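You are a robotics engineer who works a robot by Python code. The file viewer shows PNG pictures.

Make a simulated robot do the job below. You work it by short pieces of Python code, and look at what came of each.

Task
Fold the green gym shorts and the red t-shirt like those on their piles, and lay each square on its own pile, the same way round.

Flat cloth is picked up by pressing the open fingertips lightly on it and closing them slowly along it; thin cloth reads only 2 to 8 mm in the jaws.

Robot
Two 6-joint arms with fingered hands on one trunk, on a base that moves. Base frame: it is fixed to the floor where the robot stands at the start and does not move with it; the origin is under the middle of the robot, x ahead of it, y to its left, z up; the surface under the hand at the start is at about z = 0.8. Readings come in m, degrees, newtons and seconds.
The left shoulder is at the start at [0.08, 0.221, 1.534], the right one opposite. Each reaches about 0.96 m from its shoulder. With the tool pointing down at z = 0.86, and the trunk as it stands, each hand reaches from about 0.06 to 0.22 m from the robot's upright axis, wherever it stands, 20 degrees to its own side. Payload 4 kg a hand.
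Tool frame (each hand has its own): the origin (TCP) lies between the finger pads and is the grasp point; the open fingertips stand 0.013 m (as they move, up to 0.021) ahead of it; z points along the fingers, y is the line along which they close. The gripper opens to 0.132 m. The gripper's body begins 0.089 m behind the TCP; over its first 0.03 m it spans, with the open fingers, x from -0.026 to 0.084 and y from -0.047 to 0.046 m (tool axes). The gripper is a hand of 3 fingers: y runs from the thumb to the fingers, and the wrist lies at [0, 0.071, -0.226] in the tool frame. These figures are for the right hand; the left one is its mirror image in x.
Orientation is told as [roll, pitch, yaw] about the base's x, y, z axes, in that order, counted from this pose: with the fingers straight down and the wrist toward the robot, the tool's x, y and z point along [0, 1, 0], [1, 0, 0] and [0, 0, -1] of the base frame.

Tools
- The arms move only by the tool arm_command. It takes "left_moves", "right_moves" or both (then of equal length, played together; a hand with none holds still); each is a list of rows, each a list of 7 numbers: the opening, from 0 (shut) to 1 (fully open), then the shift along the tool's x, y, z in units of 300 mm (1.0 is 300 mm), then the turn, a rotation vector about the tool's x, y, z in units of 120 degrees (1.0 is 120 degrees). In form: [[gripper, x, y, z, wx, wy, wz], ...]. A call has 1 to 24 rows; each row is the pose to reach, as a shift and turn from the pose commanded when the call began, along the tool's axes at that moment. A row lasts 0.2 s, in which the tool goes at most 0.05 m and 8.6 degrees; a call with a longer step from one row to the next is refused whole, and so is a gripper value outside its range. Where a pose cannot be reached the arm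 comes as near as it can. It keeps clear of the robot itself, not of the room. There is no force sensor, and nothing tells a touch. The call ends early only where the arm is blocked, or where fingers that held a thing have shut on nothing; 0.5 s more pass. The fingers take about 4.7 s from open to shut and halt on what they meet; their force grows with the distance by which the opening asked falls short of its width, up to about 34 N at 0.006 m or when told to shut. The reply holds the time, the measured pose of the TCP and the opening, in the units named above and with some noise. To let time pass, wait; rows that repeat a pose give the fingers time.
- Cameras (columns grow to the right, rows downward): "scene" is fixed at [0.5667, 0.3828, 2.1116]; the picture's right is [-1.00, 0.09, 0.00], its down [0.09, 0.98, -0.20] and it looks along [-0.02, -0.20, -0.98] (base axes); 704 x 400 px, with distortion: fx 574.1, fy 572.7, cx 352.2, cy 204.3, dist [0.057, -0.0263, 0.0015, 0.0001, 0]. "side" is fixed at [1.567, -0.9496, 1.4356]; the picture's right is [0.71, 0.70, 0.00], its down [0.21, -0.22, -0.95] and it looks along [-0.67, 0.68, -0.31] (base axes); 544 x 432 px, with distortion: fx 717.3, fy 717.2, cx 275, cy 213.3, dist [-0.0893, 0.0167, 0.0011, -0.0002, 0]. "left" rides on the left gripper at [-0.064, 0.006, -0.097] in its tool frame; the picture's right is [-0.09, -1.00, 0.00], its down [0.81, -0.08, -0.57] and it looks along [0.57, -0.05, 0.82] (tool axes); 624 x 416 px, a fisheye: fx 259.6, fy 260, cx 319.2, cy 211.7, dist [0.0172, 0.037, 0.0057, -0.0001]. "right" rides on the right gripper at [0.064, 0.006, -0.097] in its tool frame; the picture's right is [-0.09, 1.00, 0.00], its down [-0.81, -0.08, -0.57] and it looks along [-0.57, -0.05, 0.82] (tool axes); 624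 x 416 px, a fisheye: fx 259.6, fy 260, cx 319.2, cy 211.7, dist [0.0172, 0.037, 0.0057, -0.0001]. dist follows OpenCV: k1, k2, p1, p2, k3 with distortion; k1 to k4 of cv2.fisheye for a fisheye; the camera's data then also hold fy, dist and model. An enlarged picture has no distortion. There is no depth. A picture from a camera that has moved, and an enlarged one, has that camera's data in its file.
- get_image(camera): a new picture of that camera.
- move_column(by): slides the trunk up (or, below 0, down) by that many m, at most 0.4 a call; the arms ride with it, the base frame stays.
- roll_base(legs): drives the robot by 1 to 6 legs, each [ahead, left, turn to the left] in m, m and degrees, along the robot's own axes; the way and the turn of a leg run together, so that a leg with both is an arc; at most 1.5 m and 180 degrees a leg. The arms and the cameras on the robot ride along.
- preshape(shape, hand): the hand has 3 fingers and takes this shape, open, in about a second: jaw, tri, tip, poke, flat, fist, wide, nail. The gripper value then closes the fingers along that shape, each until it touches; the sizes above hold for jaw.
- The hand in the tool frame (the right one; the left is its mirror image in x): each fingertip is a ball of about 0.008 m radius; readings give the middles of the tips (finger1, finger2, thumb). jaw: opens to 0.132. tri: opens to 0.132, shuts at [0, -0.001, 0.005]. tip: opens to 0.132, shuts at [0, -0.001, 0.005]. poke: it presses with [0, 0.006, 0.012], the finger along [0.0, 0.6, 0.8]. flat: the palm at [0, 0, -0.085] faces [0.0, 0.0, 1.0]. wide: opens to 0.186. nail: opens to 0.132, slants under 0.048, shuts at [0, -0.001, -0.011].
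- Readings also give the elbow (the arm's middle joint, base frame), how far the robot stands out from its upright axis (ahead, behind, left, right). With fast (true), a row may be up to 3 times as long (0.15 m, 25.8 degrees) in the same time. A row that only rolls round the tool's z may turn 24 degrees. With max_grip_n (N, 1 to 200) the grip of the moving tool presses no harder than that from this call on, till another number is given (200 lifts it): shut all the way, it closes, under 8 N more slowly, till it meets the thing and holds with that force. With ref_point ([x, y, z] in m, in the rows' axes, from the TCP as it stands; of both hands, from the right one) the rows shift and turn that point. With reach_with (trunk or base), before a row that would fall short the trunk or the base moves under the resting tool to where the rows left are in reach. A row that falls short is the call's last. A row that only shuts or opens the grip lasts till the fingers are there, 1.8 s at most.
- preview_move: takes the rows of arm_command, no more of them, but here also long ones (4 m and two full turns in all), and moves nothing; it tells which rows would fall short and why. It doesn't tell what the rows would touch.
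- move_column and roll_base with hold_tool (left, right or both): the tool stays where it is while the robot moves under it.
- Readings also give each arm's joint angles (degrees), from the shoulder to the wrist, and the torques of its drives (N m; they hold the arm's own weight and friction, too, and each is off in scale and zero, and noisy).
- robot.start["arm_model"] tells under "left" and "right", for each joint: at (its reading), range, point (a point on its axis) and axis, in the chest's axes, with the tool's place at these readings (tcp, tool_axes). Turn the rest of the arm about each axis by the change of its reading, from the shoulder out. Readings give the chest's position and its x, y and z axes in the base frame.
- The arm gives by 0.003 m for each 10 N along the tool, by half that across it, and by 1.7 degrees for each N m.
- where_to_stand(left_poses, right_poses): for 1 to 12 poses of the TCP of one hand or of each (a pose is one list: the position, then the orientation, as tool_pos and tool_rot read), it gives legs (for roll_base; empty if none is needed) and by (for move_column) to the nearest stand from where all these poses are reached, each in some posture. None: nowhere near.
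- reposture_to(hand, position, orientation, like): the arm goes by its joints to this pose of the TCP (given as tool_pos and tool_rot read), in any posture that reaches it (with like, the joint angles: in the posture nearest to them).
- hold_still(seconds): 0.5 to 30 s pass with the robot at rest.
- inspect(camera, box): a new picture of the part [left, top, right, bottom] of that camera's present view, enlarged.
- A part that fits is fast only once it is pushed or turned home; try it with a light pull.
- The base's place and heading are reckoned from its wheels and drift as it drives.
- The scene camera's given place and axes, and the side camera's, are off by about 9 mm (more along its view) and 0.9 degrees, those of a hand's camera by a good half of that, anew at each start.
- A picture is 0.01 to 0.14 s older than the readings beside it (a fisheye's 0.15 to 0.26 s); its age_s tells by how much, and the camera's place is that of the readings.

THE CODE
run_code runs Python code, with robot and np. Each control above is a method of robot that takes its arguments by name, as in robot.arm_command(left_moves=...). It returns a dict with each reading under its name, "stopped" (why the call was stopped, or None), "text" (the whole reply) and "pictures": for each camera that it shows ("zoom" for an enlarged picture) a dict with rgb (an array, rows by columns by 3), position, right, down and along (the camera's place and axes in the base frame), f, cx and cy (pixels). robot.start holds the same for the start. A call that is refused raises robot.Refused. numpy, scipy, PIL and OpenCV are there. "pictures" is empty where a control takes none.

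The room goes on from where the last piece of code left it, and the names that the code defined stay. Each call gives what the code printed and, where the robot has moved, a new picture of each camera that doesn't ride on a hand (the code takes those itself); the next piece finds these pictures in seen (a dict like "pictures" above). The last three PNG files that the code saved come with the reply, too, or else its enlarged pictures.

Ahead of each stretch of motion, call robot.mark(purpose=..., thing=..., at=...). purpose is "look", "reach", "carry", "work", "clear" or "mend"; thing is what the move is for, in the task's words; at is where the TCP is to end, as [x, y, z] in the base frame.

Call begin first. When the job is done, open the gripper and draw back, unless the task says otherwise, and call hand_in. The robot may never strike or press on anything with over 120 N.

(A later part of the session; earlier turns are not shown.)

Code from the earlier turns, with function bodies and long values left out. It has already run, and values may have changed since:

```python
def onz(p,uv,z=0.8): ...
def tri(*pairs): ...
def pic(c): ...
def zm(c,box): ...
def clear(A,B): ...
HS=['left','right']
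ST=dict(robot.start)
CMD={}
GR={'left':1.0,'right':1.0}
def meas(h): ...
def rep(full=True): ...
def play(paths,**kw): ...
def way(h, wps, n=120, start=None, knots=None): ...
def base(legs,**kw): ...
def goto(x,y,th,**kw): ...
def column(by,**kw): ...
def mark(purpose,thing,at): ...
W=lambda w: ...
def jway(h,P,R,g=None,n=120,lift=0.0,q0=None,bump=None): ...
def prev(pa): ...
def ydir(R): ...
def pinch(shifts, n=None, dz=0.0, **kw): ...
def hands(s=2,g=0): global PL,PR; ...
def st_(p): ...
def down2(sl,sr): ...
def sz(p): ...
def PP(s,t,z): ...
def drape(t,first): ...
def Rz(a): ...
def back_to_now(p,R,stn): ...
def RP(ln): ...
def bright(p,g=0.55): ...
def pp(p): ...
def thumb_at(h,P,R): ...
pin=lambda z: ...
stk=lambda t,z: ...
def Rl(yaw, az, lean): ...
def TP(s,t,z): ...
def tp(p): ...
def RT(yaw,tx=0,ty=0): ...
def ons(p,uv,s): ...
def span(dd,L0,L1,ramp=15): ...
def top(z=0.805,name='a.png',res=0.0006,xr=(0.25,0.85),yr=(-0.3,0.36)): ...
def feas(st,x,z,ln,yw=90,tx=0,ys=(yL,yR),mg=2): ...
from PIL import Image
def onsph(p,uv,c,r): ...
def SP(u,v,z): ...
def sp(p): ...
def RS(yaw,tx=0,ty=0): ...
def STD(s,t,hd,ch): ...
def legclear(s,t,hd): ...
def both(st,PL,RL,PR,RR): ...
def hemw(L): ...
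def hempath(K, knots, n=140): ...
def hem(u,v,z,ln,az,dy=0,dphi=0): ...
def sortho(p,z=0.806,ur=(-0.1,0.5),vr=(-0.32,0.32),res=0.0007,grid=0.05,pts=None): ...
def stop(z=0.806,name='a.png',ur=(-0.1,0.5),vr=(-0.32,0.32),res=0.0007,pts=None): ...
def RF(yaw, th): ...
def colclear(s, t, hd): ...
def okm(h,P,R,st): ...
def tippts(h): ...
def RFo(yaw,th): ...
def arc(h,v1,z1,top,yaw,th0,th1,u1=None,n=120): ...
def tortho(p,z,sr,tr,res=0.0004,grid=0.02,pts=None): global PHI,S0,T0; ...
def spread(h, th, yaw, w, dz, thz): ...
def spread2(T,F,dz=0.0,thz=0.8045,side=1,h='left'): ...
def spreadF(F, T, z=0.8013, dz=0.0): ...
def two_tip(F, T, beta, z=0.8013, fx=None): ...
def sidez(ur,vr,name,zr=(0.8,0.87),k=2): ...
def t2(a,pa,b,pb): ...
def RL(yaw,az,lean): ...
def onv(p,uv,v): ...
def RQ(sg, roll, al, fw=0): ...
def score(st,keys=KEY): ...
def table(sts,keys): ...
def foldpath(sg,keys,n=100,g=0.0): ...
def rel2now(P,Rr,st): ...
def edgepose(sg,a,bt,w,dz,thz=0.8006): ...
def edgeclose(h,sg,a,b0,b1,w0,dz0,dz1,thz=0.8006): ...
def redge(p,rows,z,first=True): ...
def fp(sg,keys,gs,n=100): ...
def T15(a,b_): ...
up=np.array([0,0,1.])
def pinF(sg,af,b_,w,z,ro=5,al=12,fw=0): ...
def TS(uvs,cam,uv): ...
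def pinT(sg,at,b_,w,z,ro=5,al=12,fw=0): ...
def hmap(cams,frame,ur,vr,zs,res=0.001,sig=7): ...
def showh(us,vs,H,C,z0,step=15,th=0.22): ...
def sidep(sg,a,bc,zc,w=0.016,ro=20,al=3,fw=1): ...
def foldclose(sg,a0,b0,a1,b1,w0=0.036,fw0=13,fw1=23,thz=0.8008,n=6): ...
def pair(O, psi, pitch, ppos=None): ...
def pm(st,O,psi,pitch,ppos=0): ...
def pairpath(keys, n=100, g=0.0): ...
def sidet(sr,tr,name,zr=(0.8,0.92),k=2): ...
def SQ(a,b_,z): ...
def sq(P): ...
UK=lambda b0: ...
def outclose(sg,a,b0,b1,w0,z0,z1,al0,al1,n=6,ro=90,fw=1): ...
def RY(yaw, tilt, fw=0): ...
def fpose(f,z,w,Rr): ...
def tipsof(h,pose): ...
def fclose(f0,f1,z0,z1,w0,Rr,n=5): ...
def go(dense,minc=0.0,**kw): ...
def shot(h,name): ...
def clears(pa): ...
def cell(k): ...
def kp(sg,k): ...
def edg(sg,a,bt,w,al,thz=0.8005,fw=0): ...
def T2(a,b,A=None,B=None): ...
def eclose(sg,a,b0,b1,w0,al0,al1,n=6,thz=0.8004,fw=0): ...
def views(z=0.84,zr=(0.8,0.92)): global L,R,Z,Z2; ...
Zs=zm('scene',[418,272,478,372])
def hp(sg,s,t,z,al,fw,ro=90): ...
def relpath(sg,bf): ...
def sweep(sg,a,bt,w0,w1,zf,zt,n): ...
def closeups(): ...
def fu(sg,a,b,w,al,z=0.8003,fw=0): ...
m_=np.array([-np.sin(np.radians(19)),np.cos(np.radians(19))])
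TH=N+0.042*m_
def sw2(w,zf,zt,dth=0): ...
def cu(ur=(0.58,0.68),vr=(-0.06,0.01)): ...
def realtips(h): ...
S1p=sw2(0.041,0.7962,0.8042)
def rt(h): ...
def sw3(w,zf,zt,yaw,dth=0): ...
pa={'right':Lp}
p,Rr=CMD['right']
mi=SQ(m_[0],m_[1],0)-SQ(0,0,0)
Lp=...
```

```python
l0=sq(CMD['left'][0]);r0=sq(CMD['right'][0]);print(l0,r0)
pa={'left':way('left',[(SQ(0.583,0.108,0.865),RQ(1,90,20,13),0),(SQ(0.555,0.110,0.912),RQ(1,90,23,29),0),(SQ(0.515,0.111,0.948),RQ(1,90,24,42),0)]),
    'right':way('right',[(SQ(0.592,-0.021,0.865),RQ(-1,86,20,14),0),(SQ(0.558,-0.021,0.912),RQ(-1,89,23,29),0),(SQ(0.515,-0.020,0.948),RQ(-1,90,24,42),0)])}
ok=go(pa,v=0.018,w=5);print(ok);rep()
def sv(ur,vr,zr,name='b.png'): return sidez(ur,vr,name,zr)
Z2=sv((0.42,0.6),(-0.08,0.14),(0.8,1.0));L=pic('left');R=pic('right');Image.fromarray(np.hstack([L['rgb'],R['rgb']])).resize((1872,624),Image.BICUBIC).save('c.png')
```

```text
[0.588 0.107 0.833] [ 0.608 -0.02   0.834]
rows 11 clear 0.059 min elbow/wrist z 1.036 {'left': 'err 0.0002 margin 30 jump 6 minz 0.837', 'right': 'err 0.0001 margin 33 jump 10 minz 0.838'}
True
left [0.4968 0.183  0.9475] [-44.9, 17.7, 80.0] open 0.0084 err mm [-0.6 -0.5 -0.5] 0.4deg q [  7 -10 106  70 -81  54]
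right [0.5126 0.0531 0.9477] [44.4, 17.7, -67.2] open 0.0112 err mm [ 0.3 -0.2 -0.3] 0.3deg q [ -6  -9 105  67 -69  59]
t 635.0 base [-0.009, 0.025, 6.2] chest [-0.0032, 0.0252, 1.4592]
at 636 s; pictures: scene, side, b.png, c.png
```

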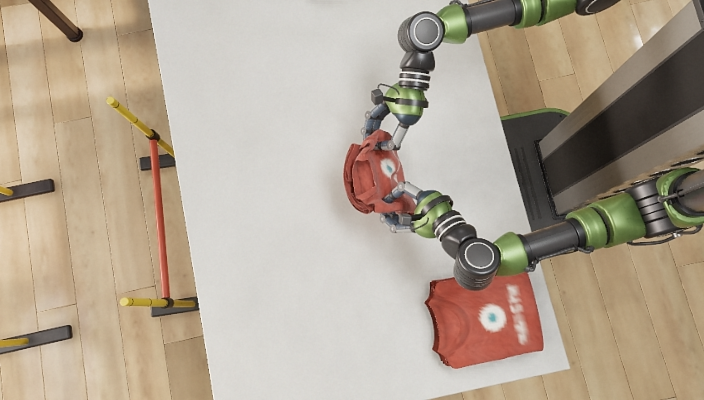

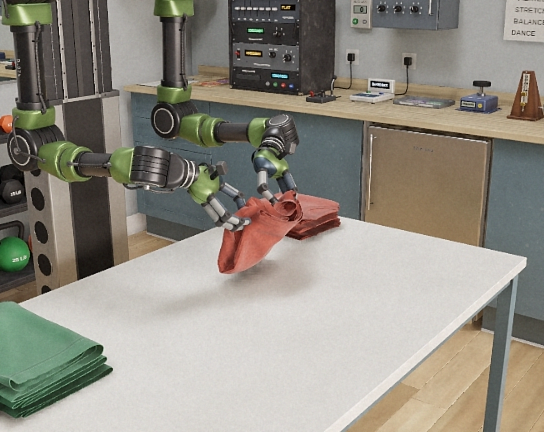

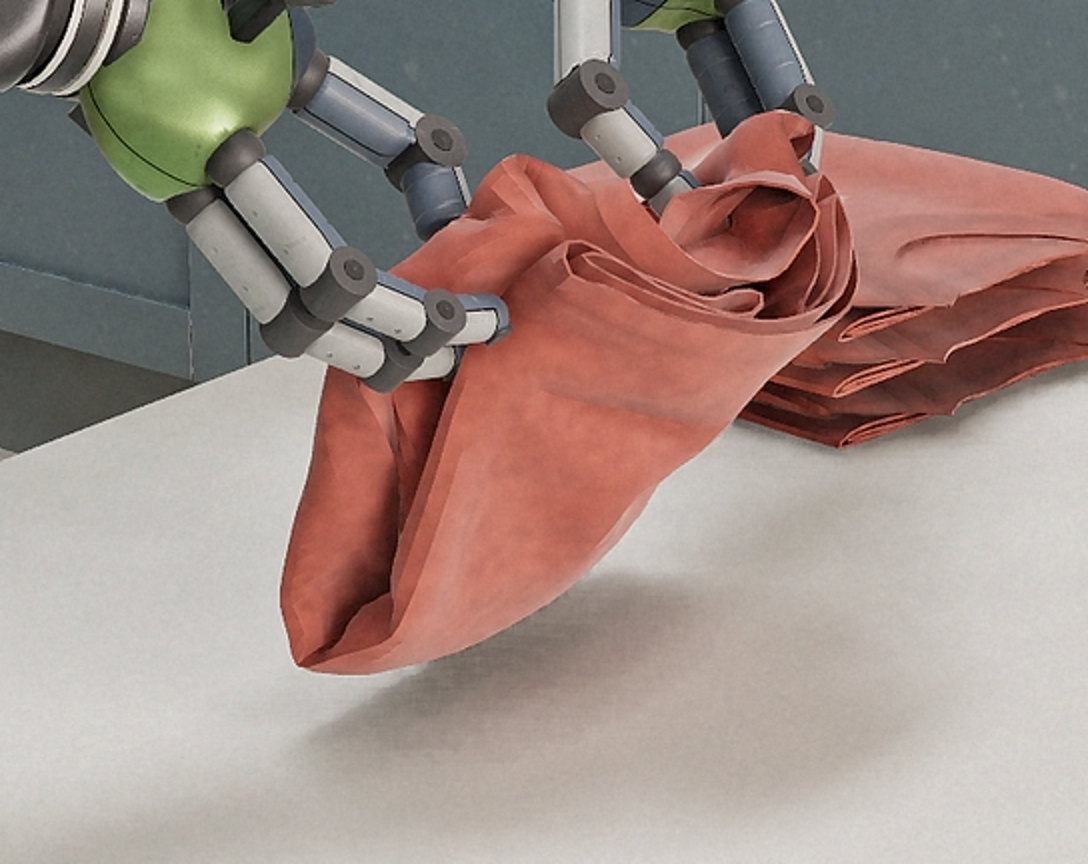

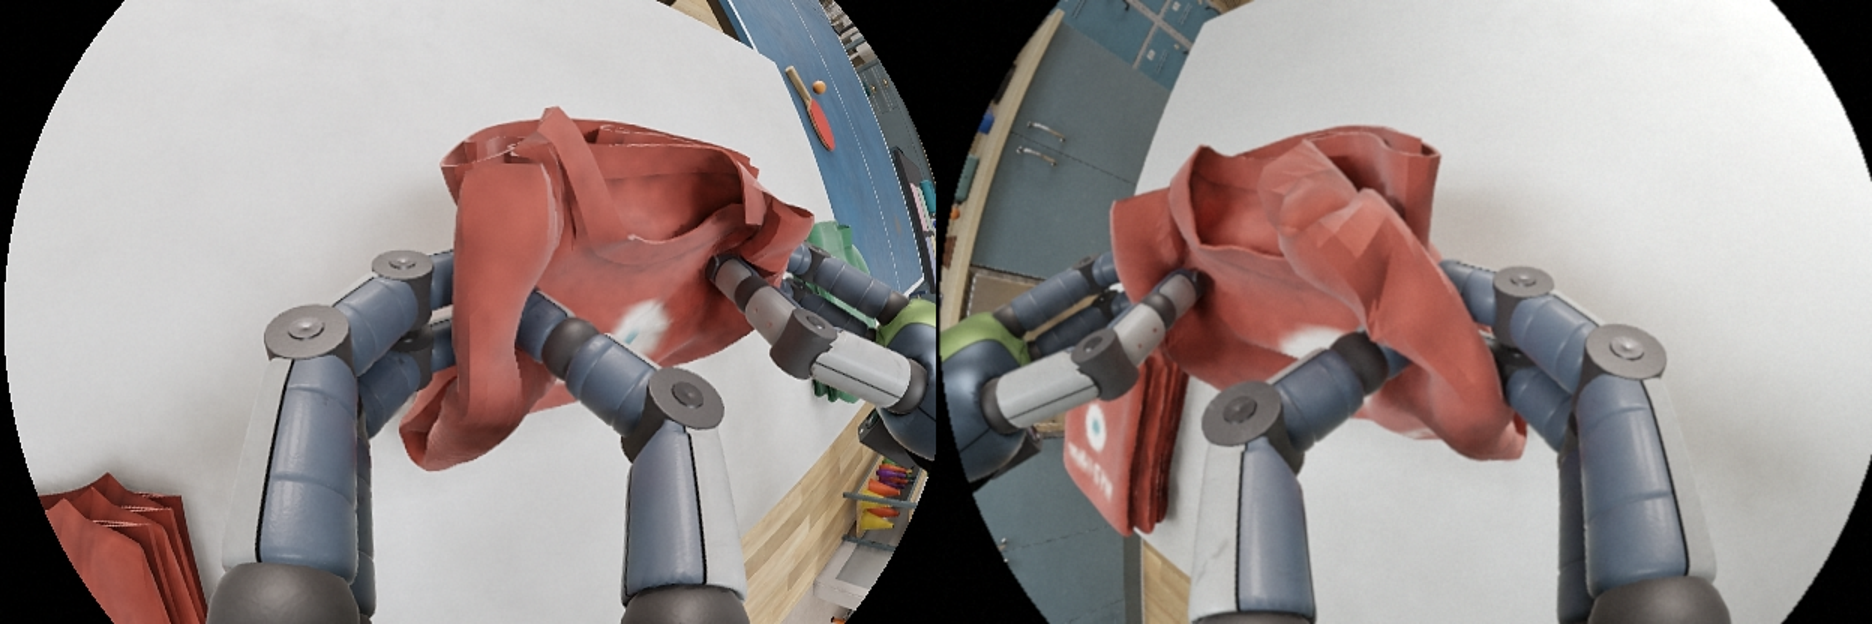

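```python
bx,by,bt=ST['robot x, y, heading'];b0=tp([bx,by,0]);print(b0)
cl=[round(legclear(b0[0]+(-0.135-b0[0])*k,b0[1]+(0.35-b0[1])*k,0),3) for k in np.linspace(0,1,11)];print(cl)
if min(cl)>0.04:
    r=column(0.12);print(r.get('stopped'));GR['left']=GR['right']=0.0
    PS=STD(-0.135,0.35,0,1.58);r=goto(*PS[:3]);print(r.get('stopped'));GR['left']=GR['right']=0.0
rep();print({h:tp(CMD[h][0]) for h in HS})
def pviews(zr=(0.8,1.1),z=0.853,sr=(0.22,0.50)):
    global Z2,Zs,L,R
    Z2=sidet(sr,(0.29,0.48),'b.png',zr)
    Zs=zm('scene',[400,240,570,390]);tortho(bright(Zs,0.9),z,(0.19,0.53),(0.24,0.54),0.0004,0.02).save('a.png')
    L=pic('left');R=pic('right');Image.fromarray(np.hstack([L['rgb'],R['rgb']])).resize((1872,624),Image.BICUBIC).save('c.png')
pviews()
```

```text
[-0.006  0.026  0.   ]
[np.float64(0.185), np.float64(0.153), np.float64(0.12), np.float64(0.09), np.float64(0.063), np.float64(0.043), np.float64(0.037), np.float64(0.048), np.float64(0.061), np.float64(0.074), np.float64(0.087)]
left [0.4968 0.183  0.9475] [-44.9, 17.7, 80.0] open 0.0084 err mm [-0.6 -0.5 -0.5] 0.4deg q [  7 -10 106  70 -81  54]
right [0.5126 0.0531 0.9477] [44.4, 17.7, -67.2] open 0.0112 err mm [ 0.3 -0.2 -0.3] 0.3deg q [ -6  -9 105  67 -69  59]
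t 635.0 base [-0.009, 0.025, 6.2] chest [-0.0032, 0.0252, 1.4592]
{'left': array([0.515, 0.126, 0.948]), 'right': array([ 0.515, -0.005,  0.948])}
at 636 s; pictures: b.png, a.png, c.png
```

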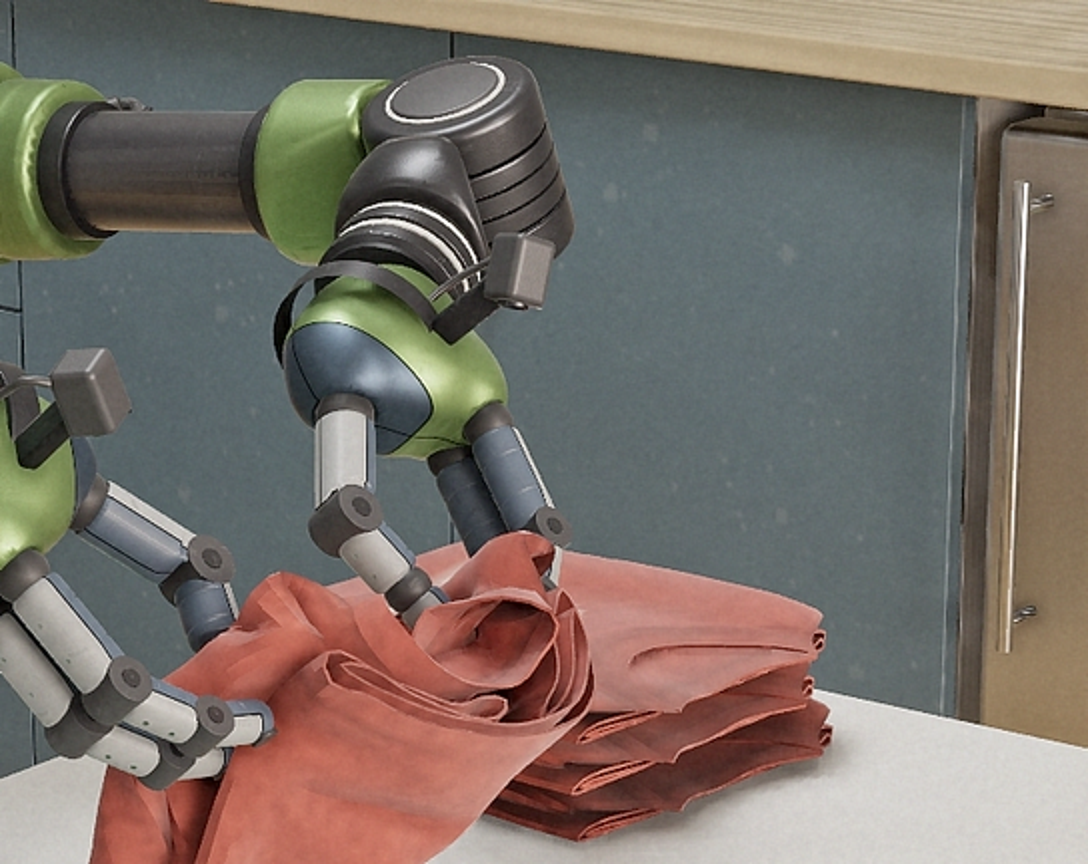

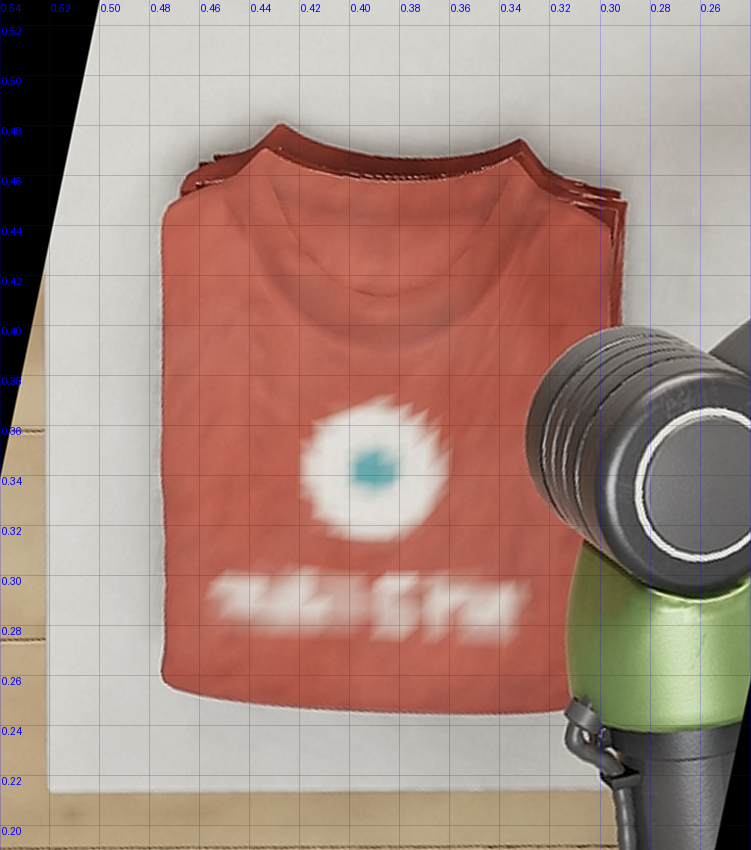

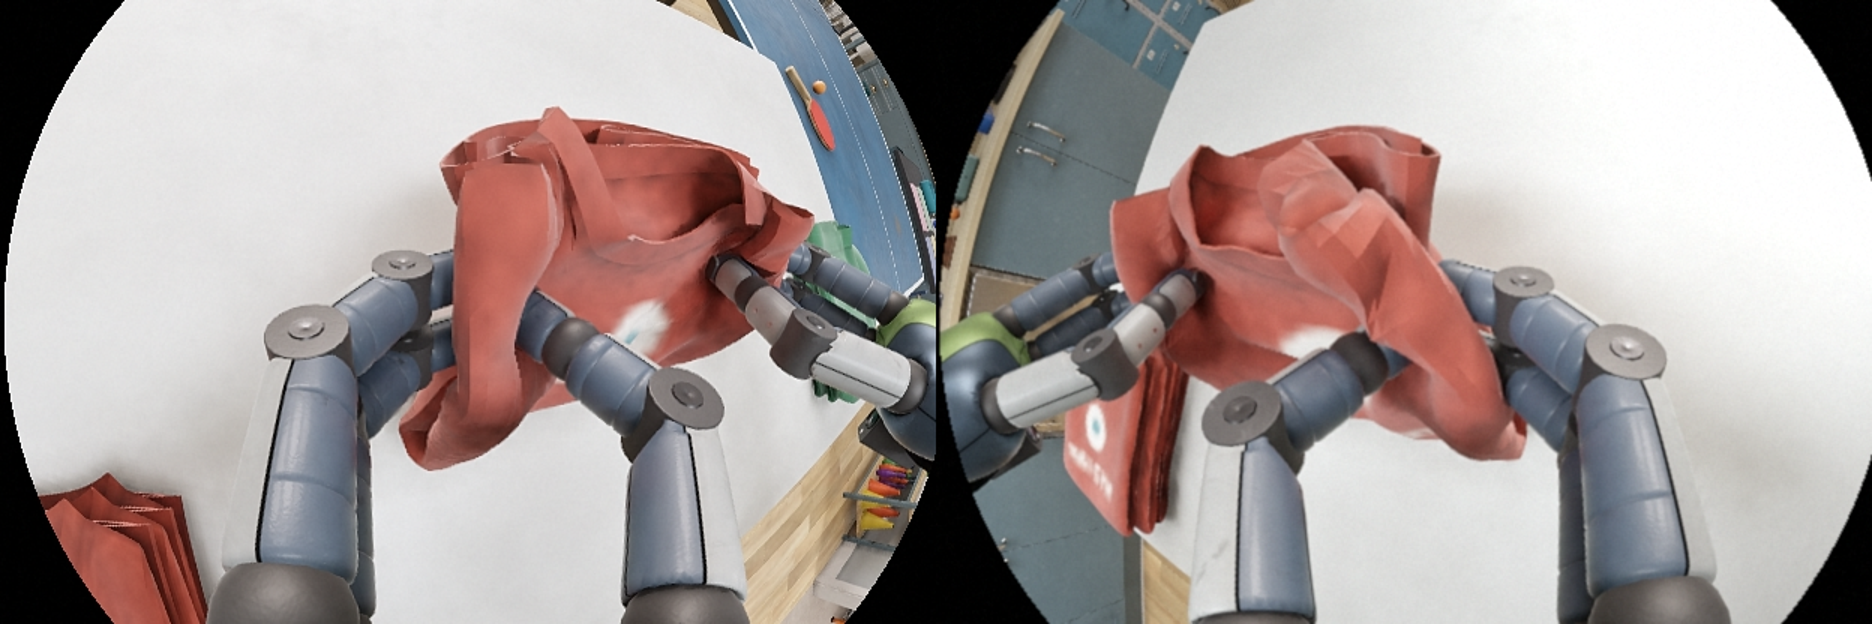

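```python
S_=-0.165
cl=[round(float(legclear(b0[0]+(S_-b0[0])*k,b0[1]+(0.352-b0[1])*k,0)),3) for k in np.linspace(0,1,11)];print(cl)
st=STD(S_,0.352,0,1.55);o=[]
for s,z,al,fw in [(0.29,1.0,24,45),(0.33,0.96,24,32),(0.387,0.885,28,5),(0.387,0.875,35,3)]:
    l,Ll=okm('left',*hp(1,s,0.388+0.066,z,al,fw),st);r,Lr=okm('right',*hp(-1,s,0.388-0.066,z,al,fw),st);o.append('%3d %3d %.2f'%(l,r,clear(Ll,Lr)))
print(o)
if min(cl)>0.045:
    r=column(0.09);print(r.get('stopped'));GR['left']=GR['right']=0.0
    r=goto(*st[:3]);print(r.get('stopped'));GR['left']=GR['right']=0.0
rep();print({h:tp(CMD[h][0]) for h in HS});pviews()
```

```text
[0.185, 0.152, 0.121, 0.091, 0.067, 0.053, 0.055, 0.069, 0.085, 0.101, 0.117]
[' 36  41 0.06', ' 33  45 0.06', ' 29  34 0.06', ' 14  17 0.06']
None
None
left [0.3051 0.4862 1.0373] [-44.9, 17.7, 80.3] open 0.0084 err mm [0. 0. 0.] 0.0deg q [  7 -10 106  70 -81  54]
right [0.3216 0.3563 1.0379] [44.4, 17.6, -66.9] open 0.0112 err mm [0. 0. 0.] 0.0deg q [ -6  -9 105  67 -69  59]
t 640.4 base [-0.2001, 0.3248, 6.6] chest [-0.1944, 0.3265, 1.5491]
{'left': array([0.358, 0.449, 1.037]), 'right': array([0.36 , 0.318, 1.038])}
at 642 s; pictures: scene, side, b.png, a.png, c.png
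```

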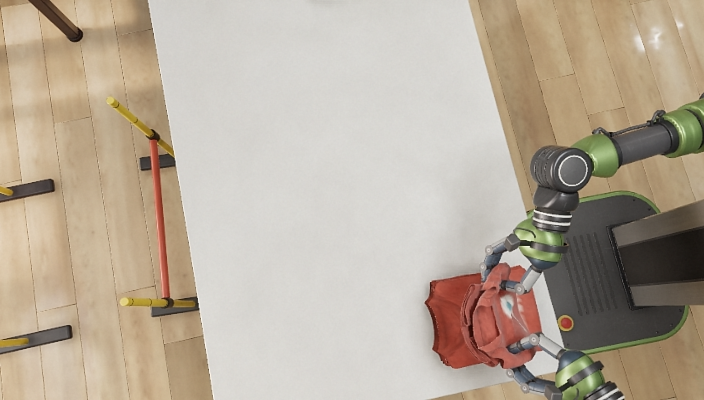

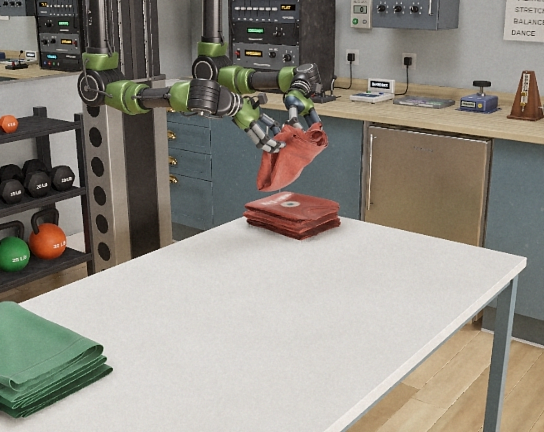

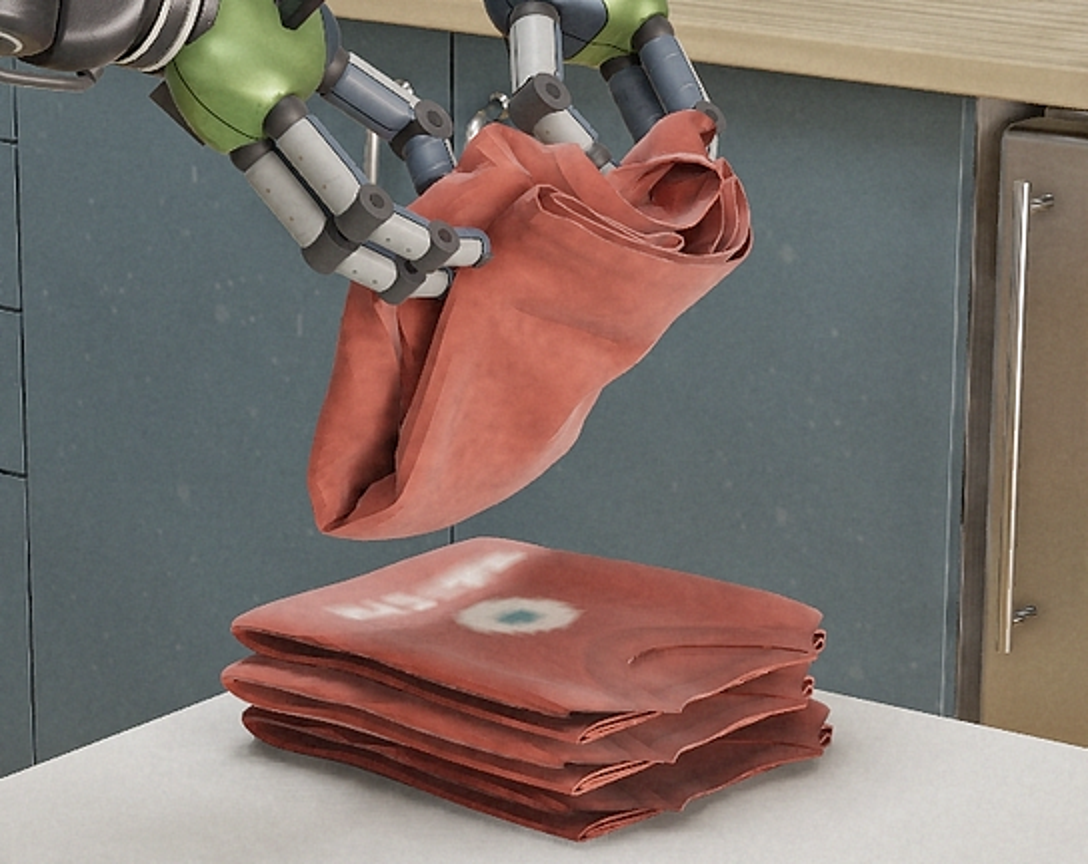

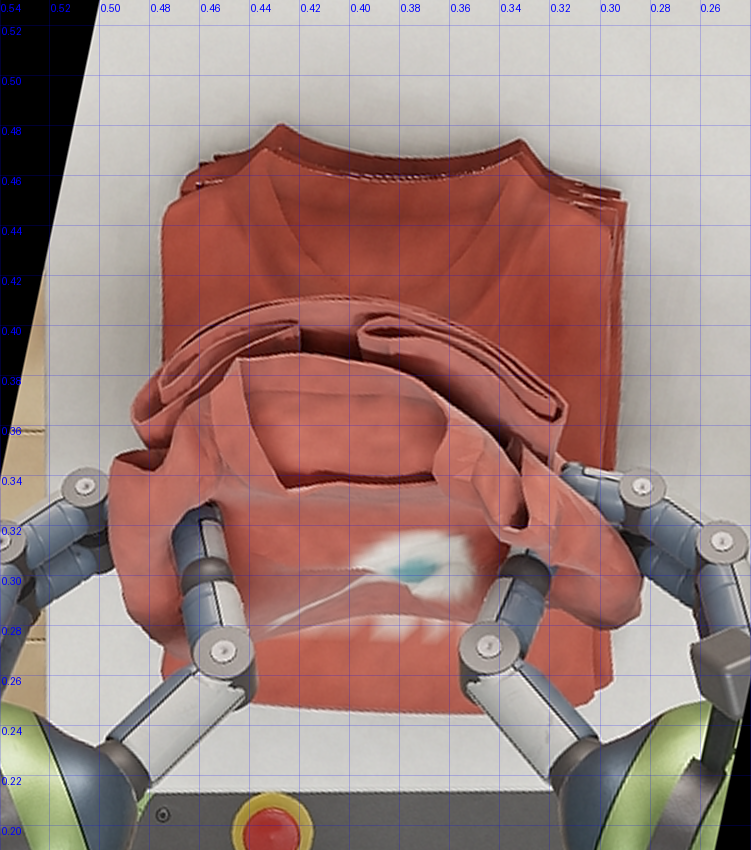

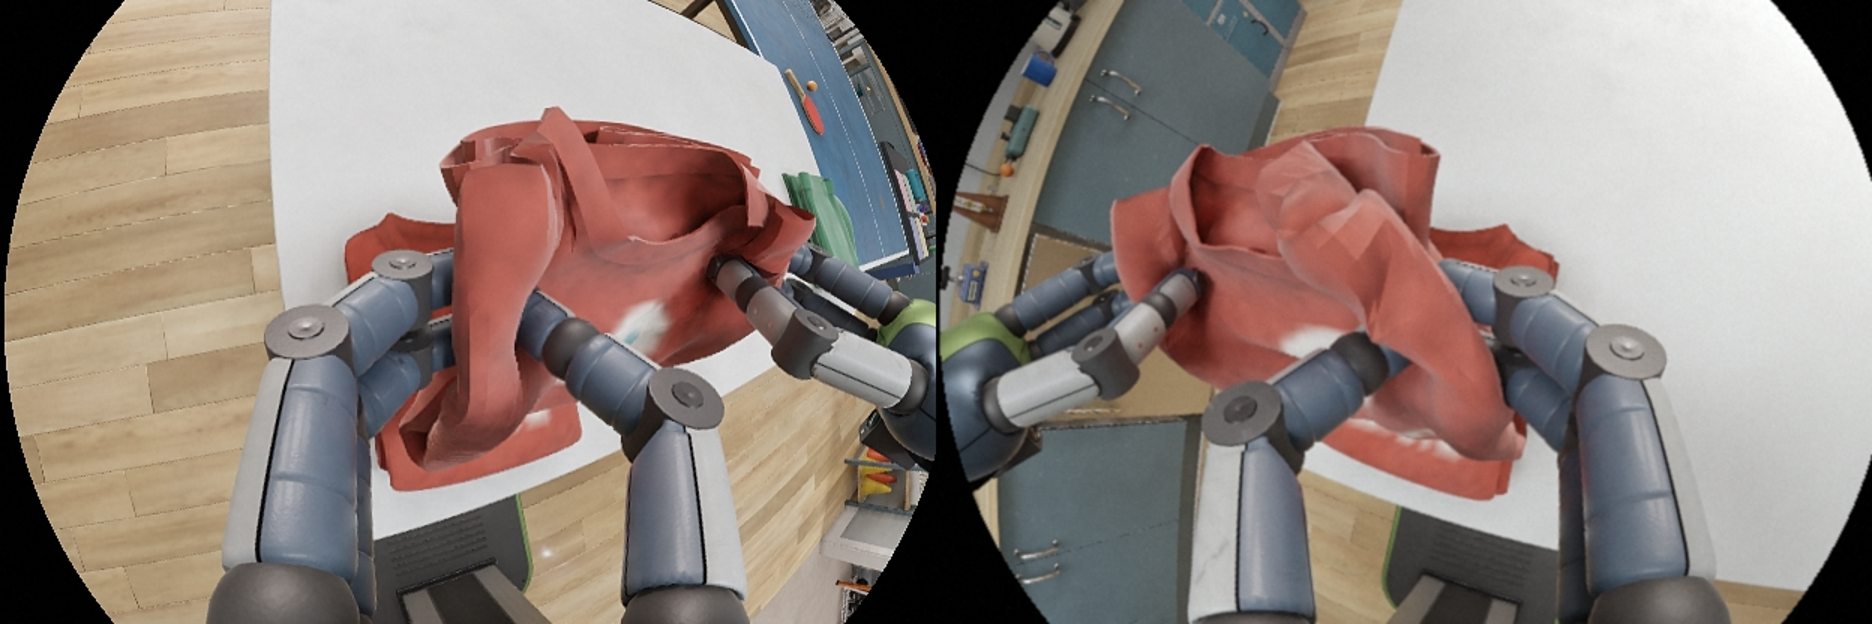

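```python
def Lz(a,z): return tp(onz(L,np.array(a)/1.5,z))
def Rz_(a,z): return tp(onz(R,(np.array(a)-[936,0])/1.5,z))
for z in (0.845,0.855):
    print(z,'L tipB',Lz((388,213),z),'shB',Lz((347,242),z),'foldB',Lz((393,489),z),'foldA',Lz((580,438),z),'mid',Lz((480,472),z),'| R tipA',Rz_((1503,225),z),'foldA',Rz_((1493,499),z),'mid',Rz_((1380,476),z))
def TT(*pairs):
    X,e=tri(*pairs);return tp(X),e
def cR(a): return (R,(np.array(a)-[936,0])/1.5)
def cL(a): return (L,np.array(a)/1.5)
def cS(a): return (Z2,np.array(a)/2)
print('pile foldA L-R',TT(cL((580,438)),cR((1493,499))),'side',TT(cS((233,626)),cR((1497,495))))
print('pile tipA',TT(cS((680,712)),cR((1503,225))))
print('packet A corner',TT(cS((325,533)),cR((1521,455))))
print('packet B corner',[Lz((425,470),z) for z in (0.91,0.925)],[Lz((402,432),z) for z in (0.91,0.925)])
print('right front finger',TT(cS((472,246)),cR((1445,275))),[tp(np.array(a)@CMD['right'][1].T+CMD['right'][0]) for a in ST['right_fingertips']])
```

```text
0.845 L tipB [0.469 0.435 0.845] shB [0.447 0.472 0.845] foldB [0.252 0.472 0.845] foldA [0.244 0.297 0.845] mid [0.245 0.4   0.845] | R tipA [0.463 0.338 0.845] foldA [0.244 0.302 0.845] mid [0.234 0.4   0.845]
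0.855 L tipB [0.465 0.438 0.855] shB [0.444 0.473 0.855] foldB [0.255 0.473 0.855] foldA [0.248 0.304 0.855] mid [0.249 0.403 0.855] | R tipA [0.46  0.336 0.855] foldA [0.248 0.301 0.855] mid [0.238 0.396 0.855]
pile foldA L-R (array([0.247, 0.301, 0.851]), [0.0002, 0.0002]) side (array([0.255, 0.299, 0.857]), [0.0019, 0.0019])
pile tipA (array([0.464, 0.339, 0.849]), [0.0017, 0.0017])
packet A corner (array([0.307, 0.29 , 0.911]), [0.0075, 0.0075])
packet B corner [array([0.279, 0.456, 0.91 ]), array([0.284, 0.459, 0.925])] [array([0.306, 0.465, 0.91 ]), array([0.309, 0.467, 0.925])]
right front finger (array([0.376, 0.313, 1.039]), [0.0, 0.0]) [array([0.372, 0.311, 1.041]), array([0.355, 0.311, 1.025]), array([0.36 , 0.322, 1.04 ])]
at 642 s; pictures: none, as the robot has not moved
```

```python
def pp(keys,tc,sep,n=80,g=0.0):
    out={}
    for h,sg in (('left',1),('right',-1)):
        out[h]=way(h,[(TP(s+sg*ds,tc+sg*sp_/2,z),RQ(sg,90,al,fw),g) for (s,z,al,fw,ds),sp_ in zip(keys,sep)],n)
    return out
mark('carry','red t-shirt',TP(0.393,0.32,0.882))
print(go(pp([(0.335,1.008,24,39,0),(0.325,0.975,24,34,0)],0.389,[0.132,0.133]),v=0.012,w=4));rep();pviews((0.8,1.04))
```

```text
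rows 8 clear 0.061 min elbow/wrist z 1.122 {'left': 'err 0.0002 margin 32 jump 1 minz 0.975', 'right': 'err 0.0001 margin 43 jump 1 minz 0.975'}
True
left [0.2725 0.4887 0.9749] [-36.5, 19.6, 82.4] open 0.0084 err mm [ 1.2 -0.7 -0.1] 0.2deg q [  8 -11  99  69 -83  53]
right [0.2874 0.3564 0.9746] [36.7, 19.7, -69.5] open 0.0112 err mm [ 1.  -0.8 -0.4] 0.3deg q [ -8 -11  99  68 -68  59]
t 644.3 base [-0.2001, 0.3247, 6.6] chest [-0.1935, 0.3252, 1.5491]
at 644 s; pictures: scene, side, b.png, a.png, c.png
```

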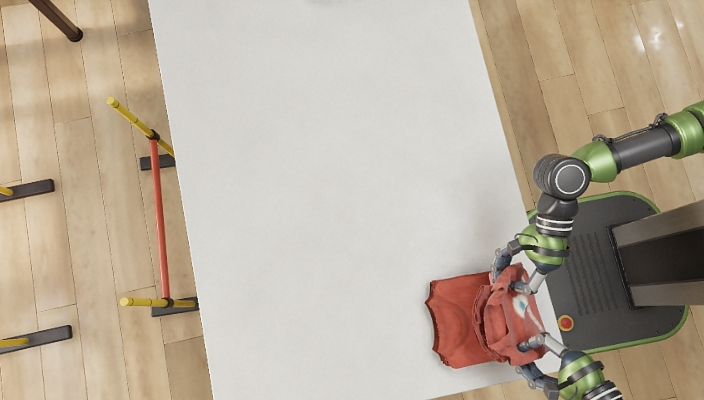

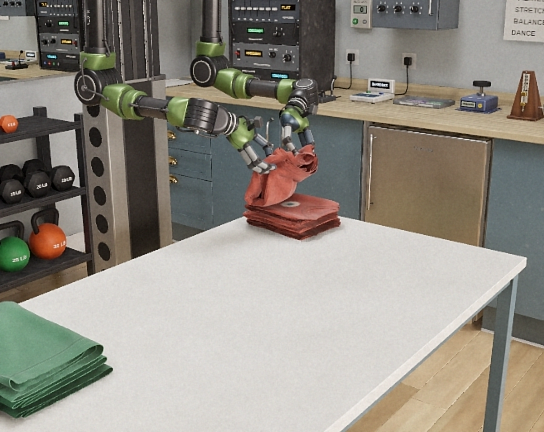

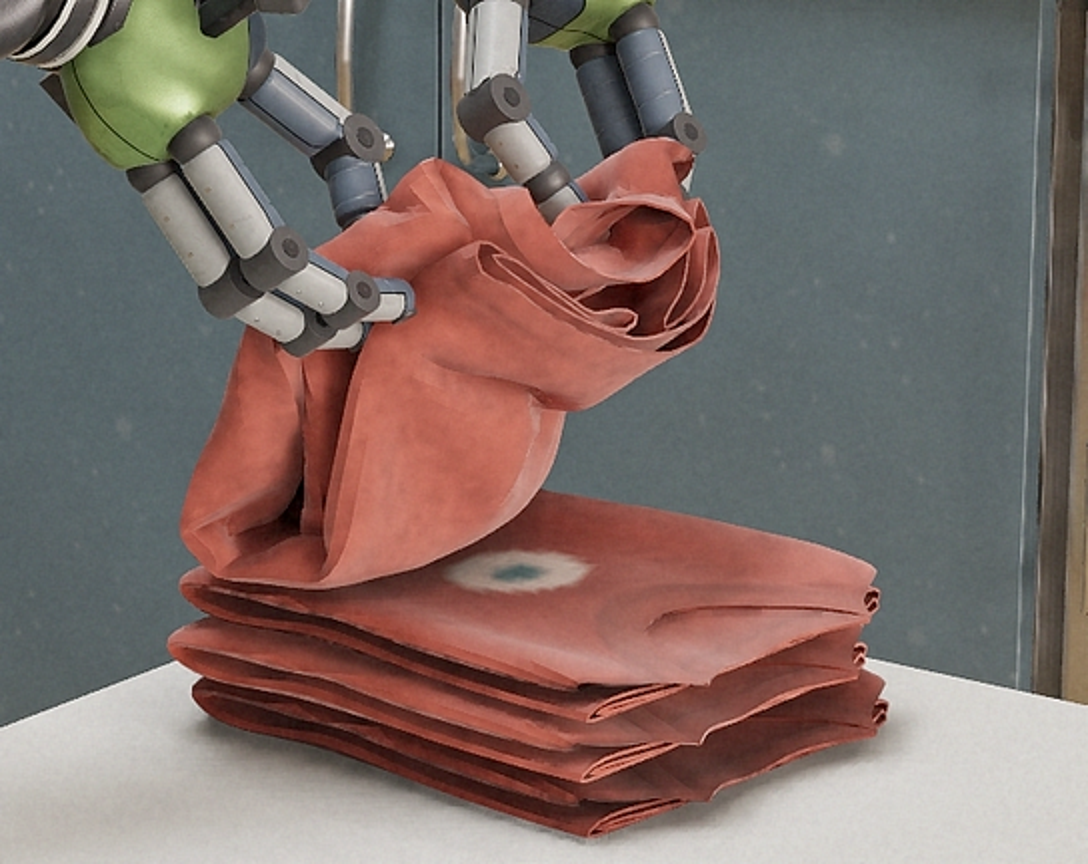

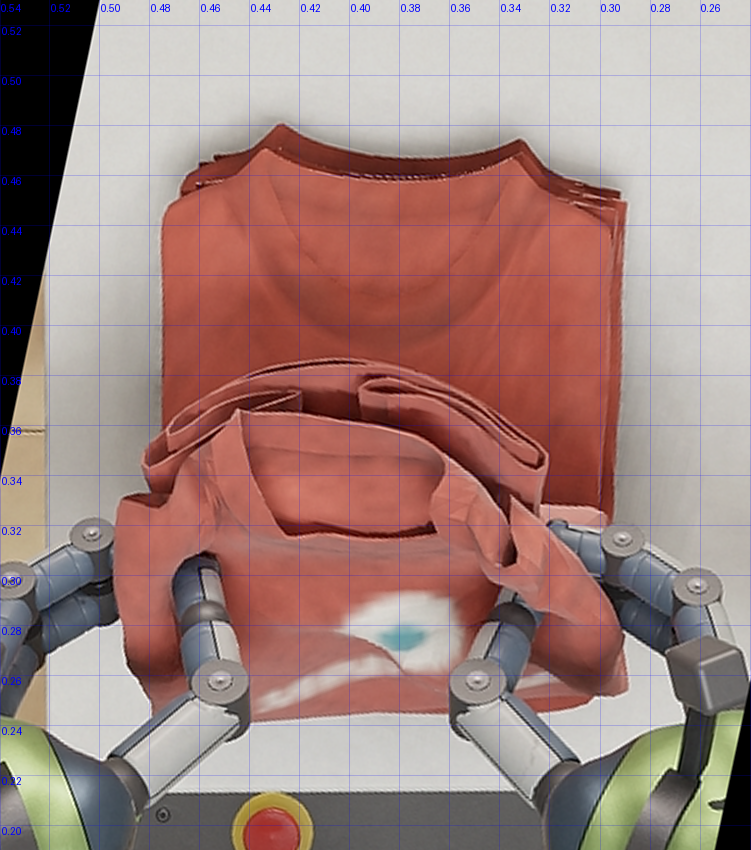

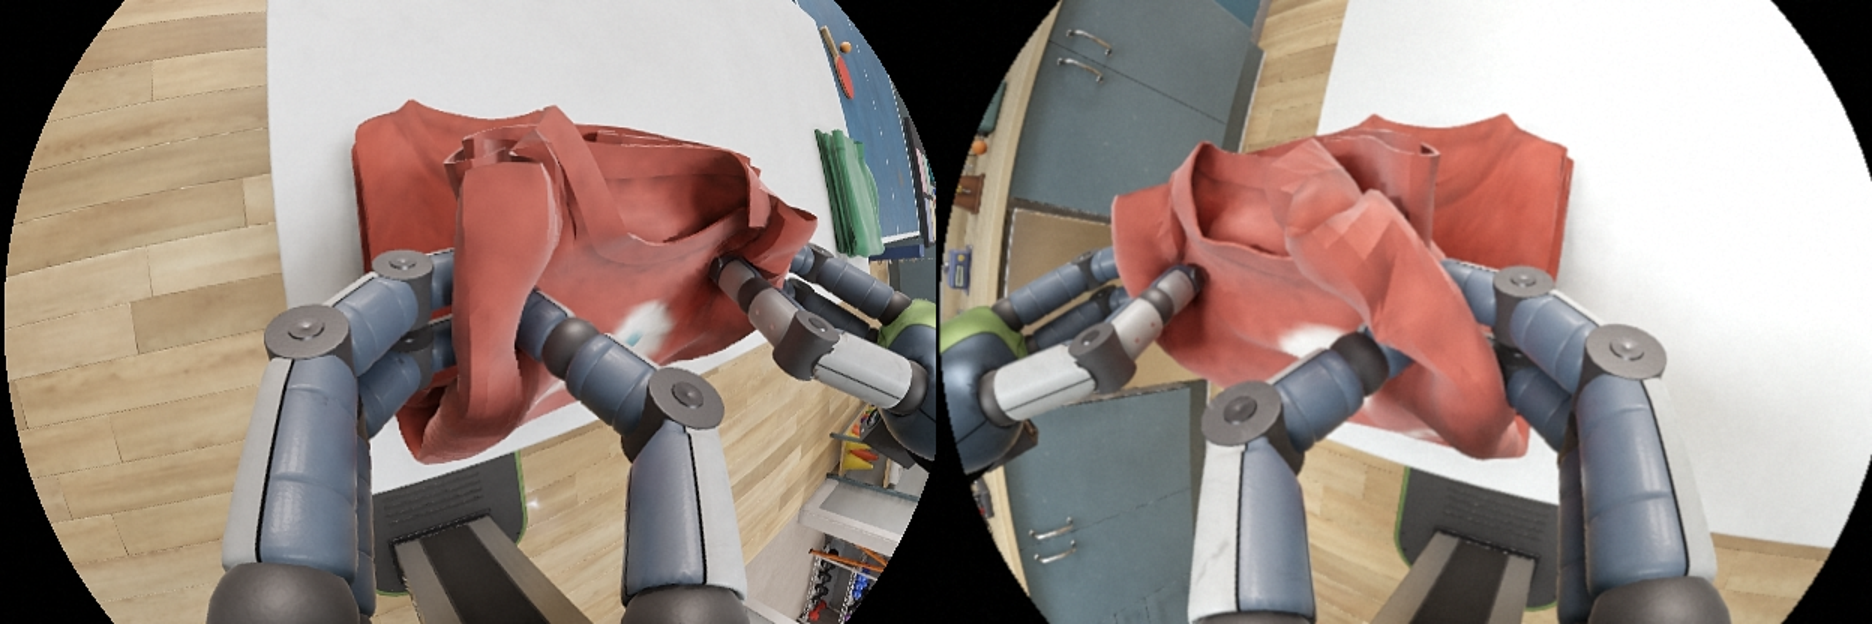

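```python
print(go(pp([(0.355,0.969,25,32,0),(0.378,0.94,27,24,0),(0.390,0.910,29,15,0)],0.389,[0.135,0.137,0.139]),v=0.011,w=4));rep();pviews((0.8,0.97),0.875)
```

```text
rows 11 clear 0.063 min elbow/wrist z 1.068 {'left': 'err 0.0001 margin 27 jump 5 minz 0.910', 'right': 'err 0.0002 margin 38 jump 5 minz 0.910'}
True
left [0.3363 0.4986 0.9095] [-17.0, 27.8, 88.5] open 0.0084 err mm [ 0.7 -1.1 -0.5] 0.2deg q [  8  10  66  70 -88  60]
right [0.3519 0.3611 0.9092] [17.2, 27.9, -75.2] open 0.011 err mm [ 0.6 -0.5 -0.8] 0.2deg q [ -3  10  67  72 -77  64]
t 646.9 base [-0.2001, 0.3247, 6.6] chest [-0.1914, 0.3256, 1.5491]
at 648 s; pictures: scene, side, b.png, a.png, c.png
```

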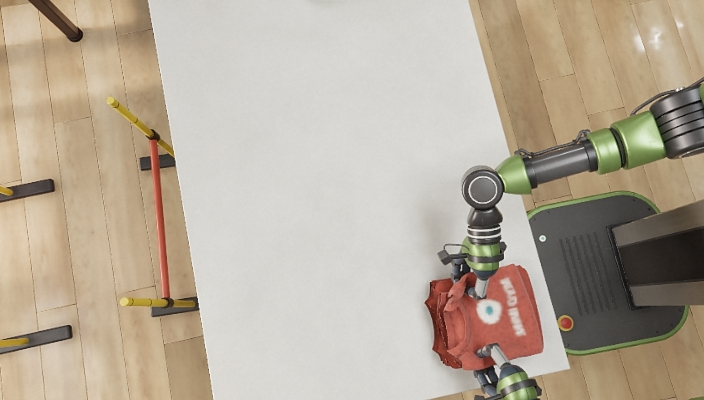

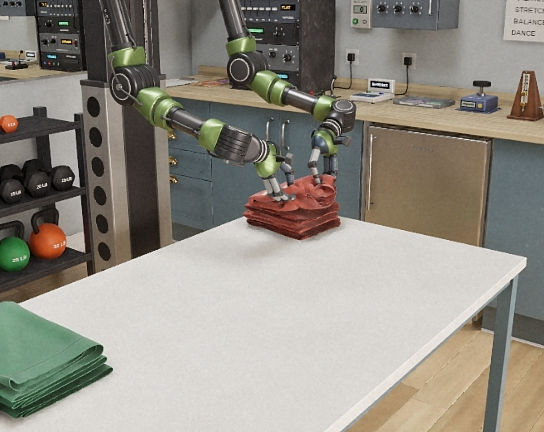

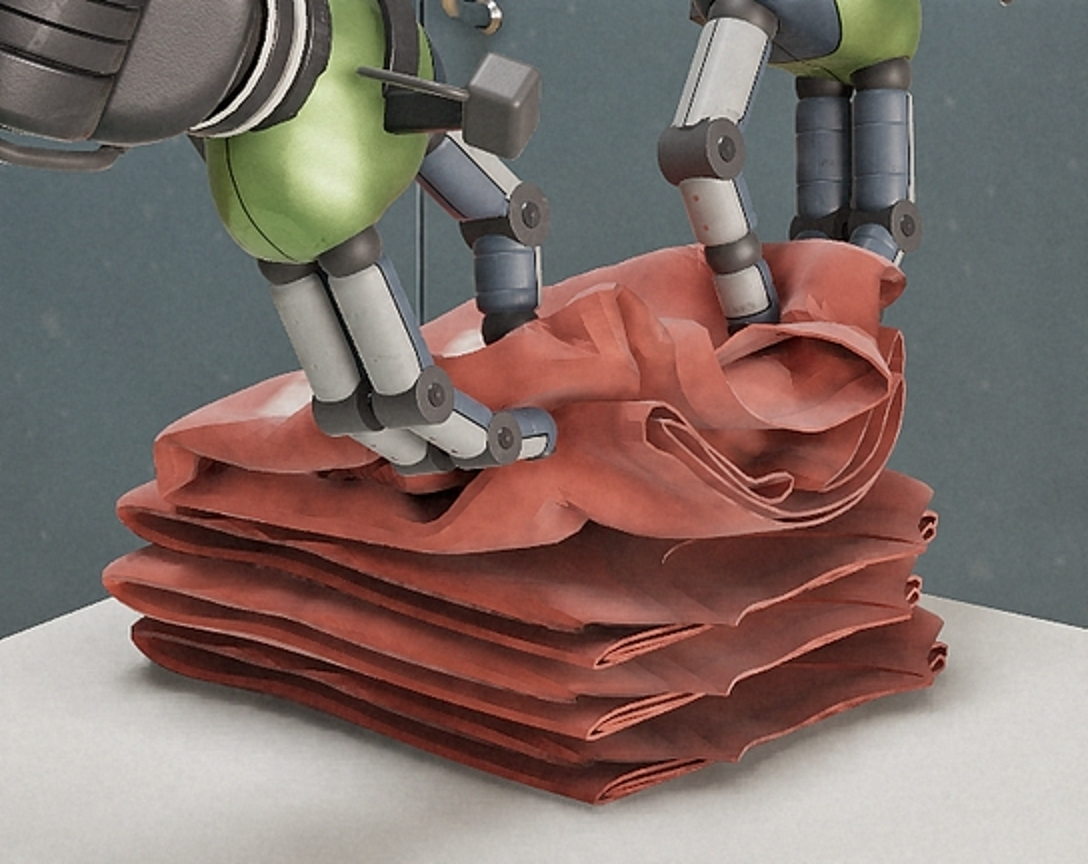

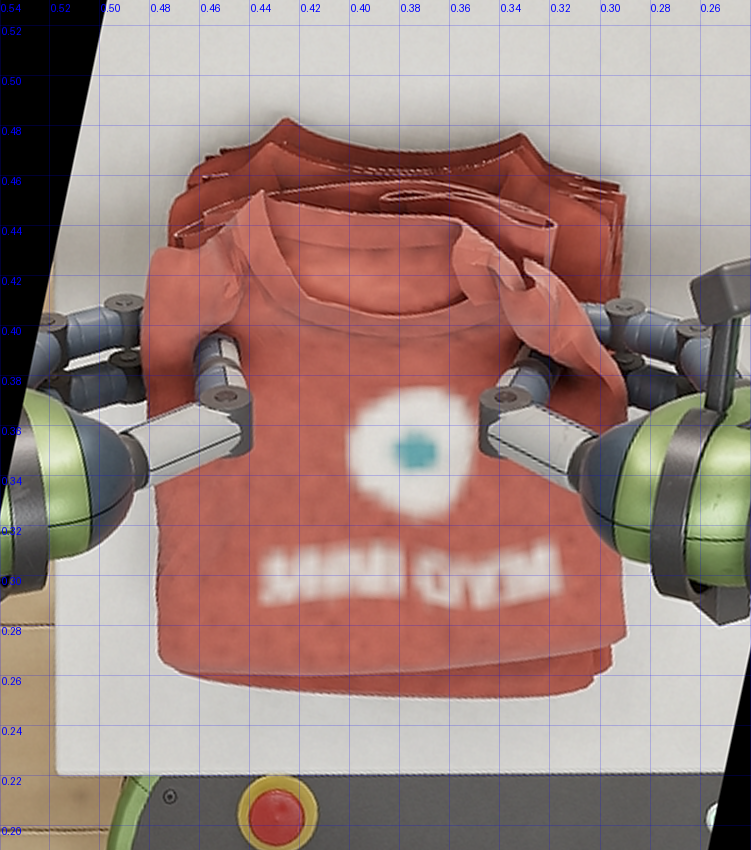

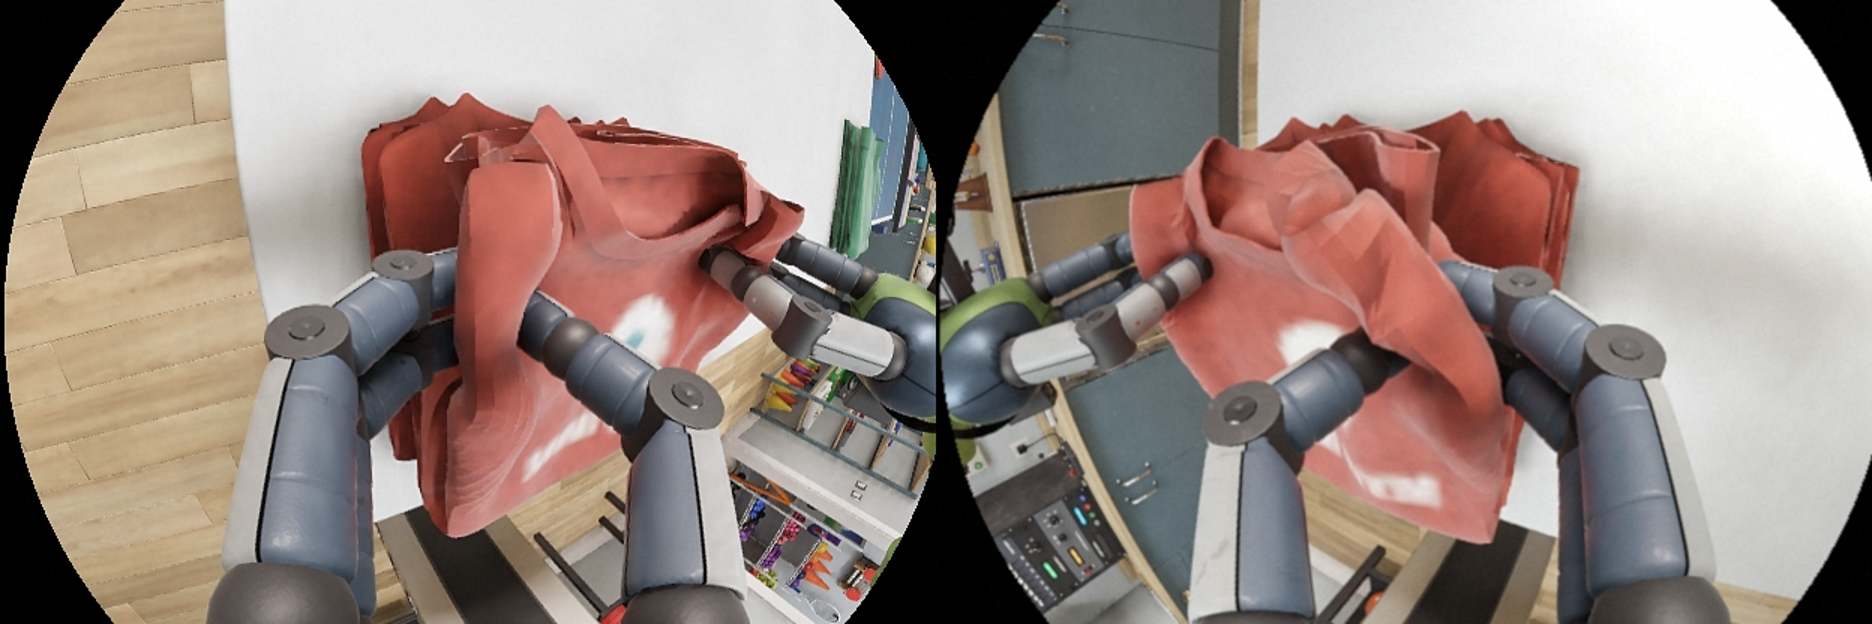

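```python
def tk(sg,s,t,z,al,fw,w,ro=90): return (TP(s,t,z),RQ(sg,ro,al,fw),W(w))
pa={'left':way('left',[tk(1,0.396,0.460,0.893,30,8,0),tk(1,0.398,0.461,0.881,31,3,0)]),'right':way('right',[tk(-1,0.394,0.320,0.893,30,8,0),tk(-1,0.395,0.320,0.881,31,3,0)])}
print(go(pa,v=0.009,w=4))
mark('clear','red t-shirt',TP(0.395,0.30,0.89))
pa={'left':way('left',[tk(1,0.398,0.465,0.884,30,3,0.014),tk(1,0.398,0.476,0.889,27,3,0.034)]),'right':way('right',[tk(-1,0.395,0.316,0.884,30,3,0.014),tk(-1,0.395,0.305,0.889,27,3,0.034)])}
print(go(pa,v=0.009,w=4));rep();pviews((0.8,0.94),0.875)
```

```text
rows 5 clear 0.069 min elbow/wrist z 1.038 {'left': 'err 0.0000 margin 27 jump 7 minz 0.881', 'right': 'err 0.0000 margin 36 jump 6 minz 0.881'}
True
rows 8 clear 0.072 min elbow/wrist z 1.039 {'left': 'err 0.0002 margin 26 jump 2 minz 0.881', 'right': 'err 0.0001 margin 35 jump 2 minz 0.881'}
True
left [0.3426 0.5173 0.8882] [-3.4, 26.9, 94.8] open 0.0336 err mm [ 1.  -0.7 -0.8] 0.2deg q [  9  20  51  66 -89  66]
right [0.3584 0.3472 0.888 ] [3.4, 27.1, -82.1] open 0.034 err mm [ 0.5 -0.6 -1. ] 0.2deg q [ -2  17  54  69 -80  70]
t 651.4 base [-0.2001, 0.3247, 6.6] chest [-0.1913, 0.3257, 1.549]
at 651 s; pictures: scene, side, b.png, a.png, c.png
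```

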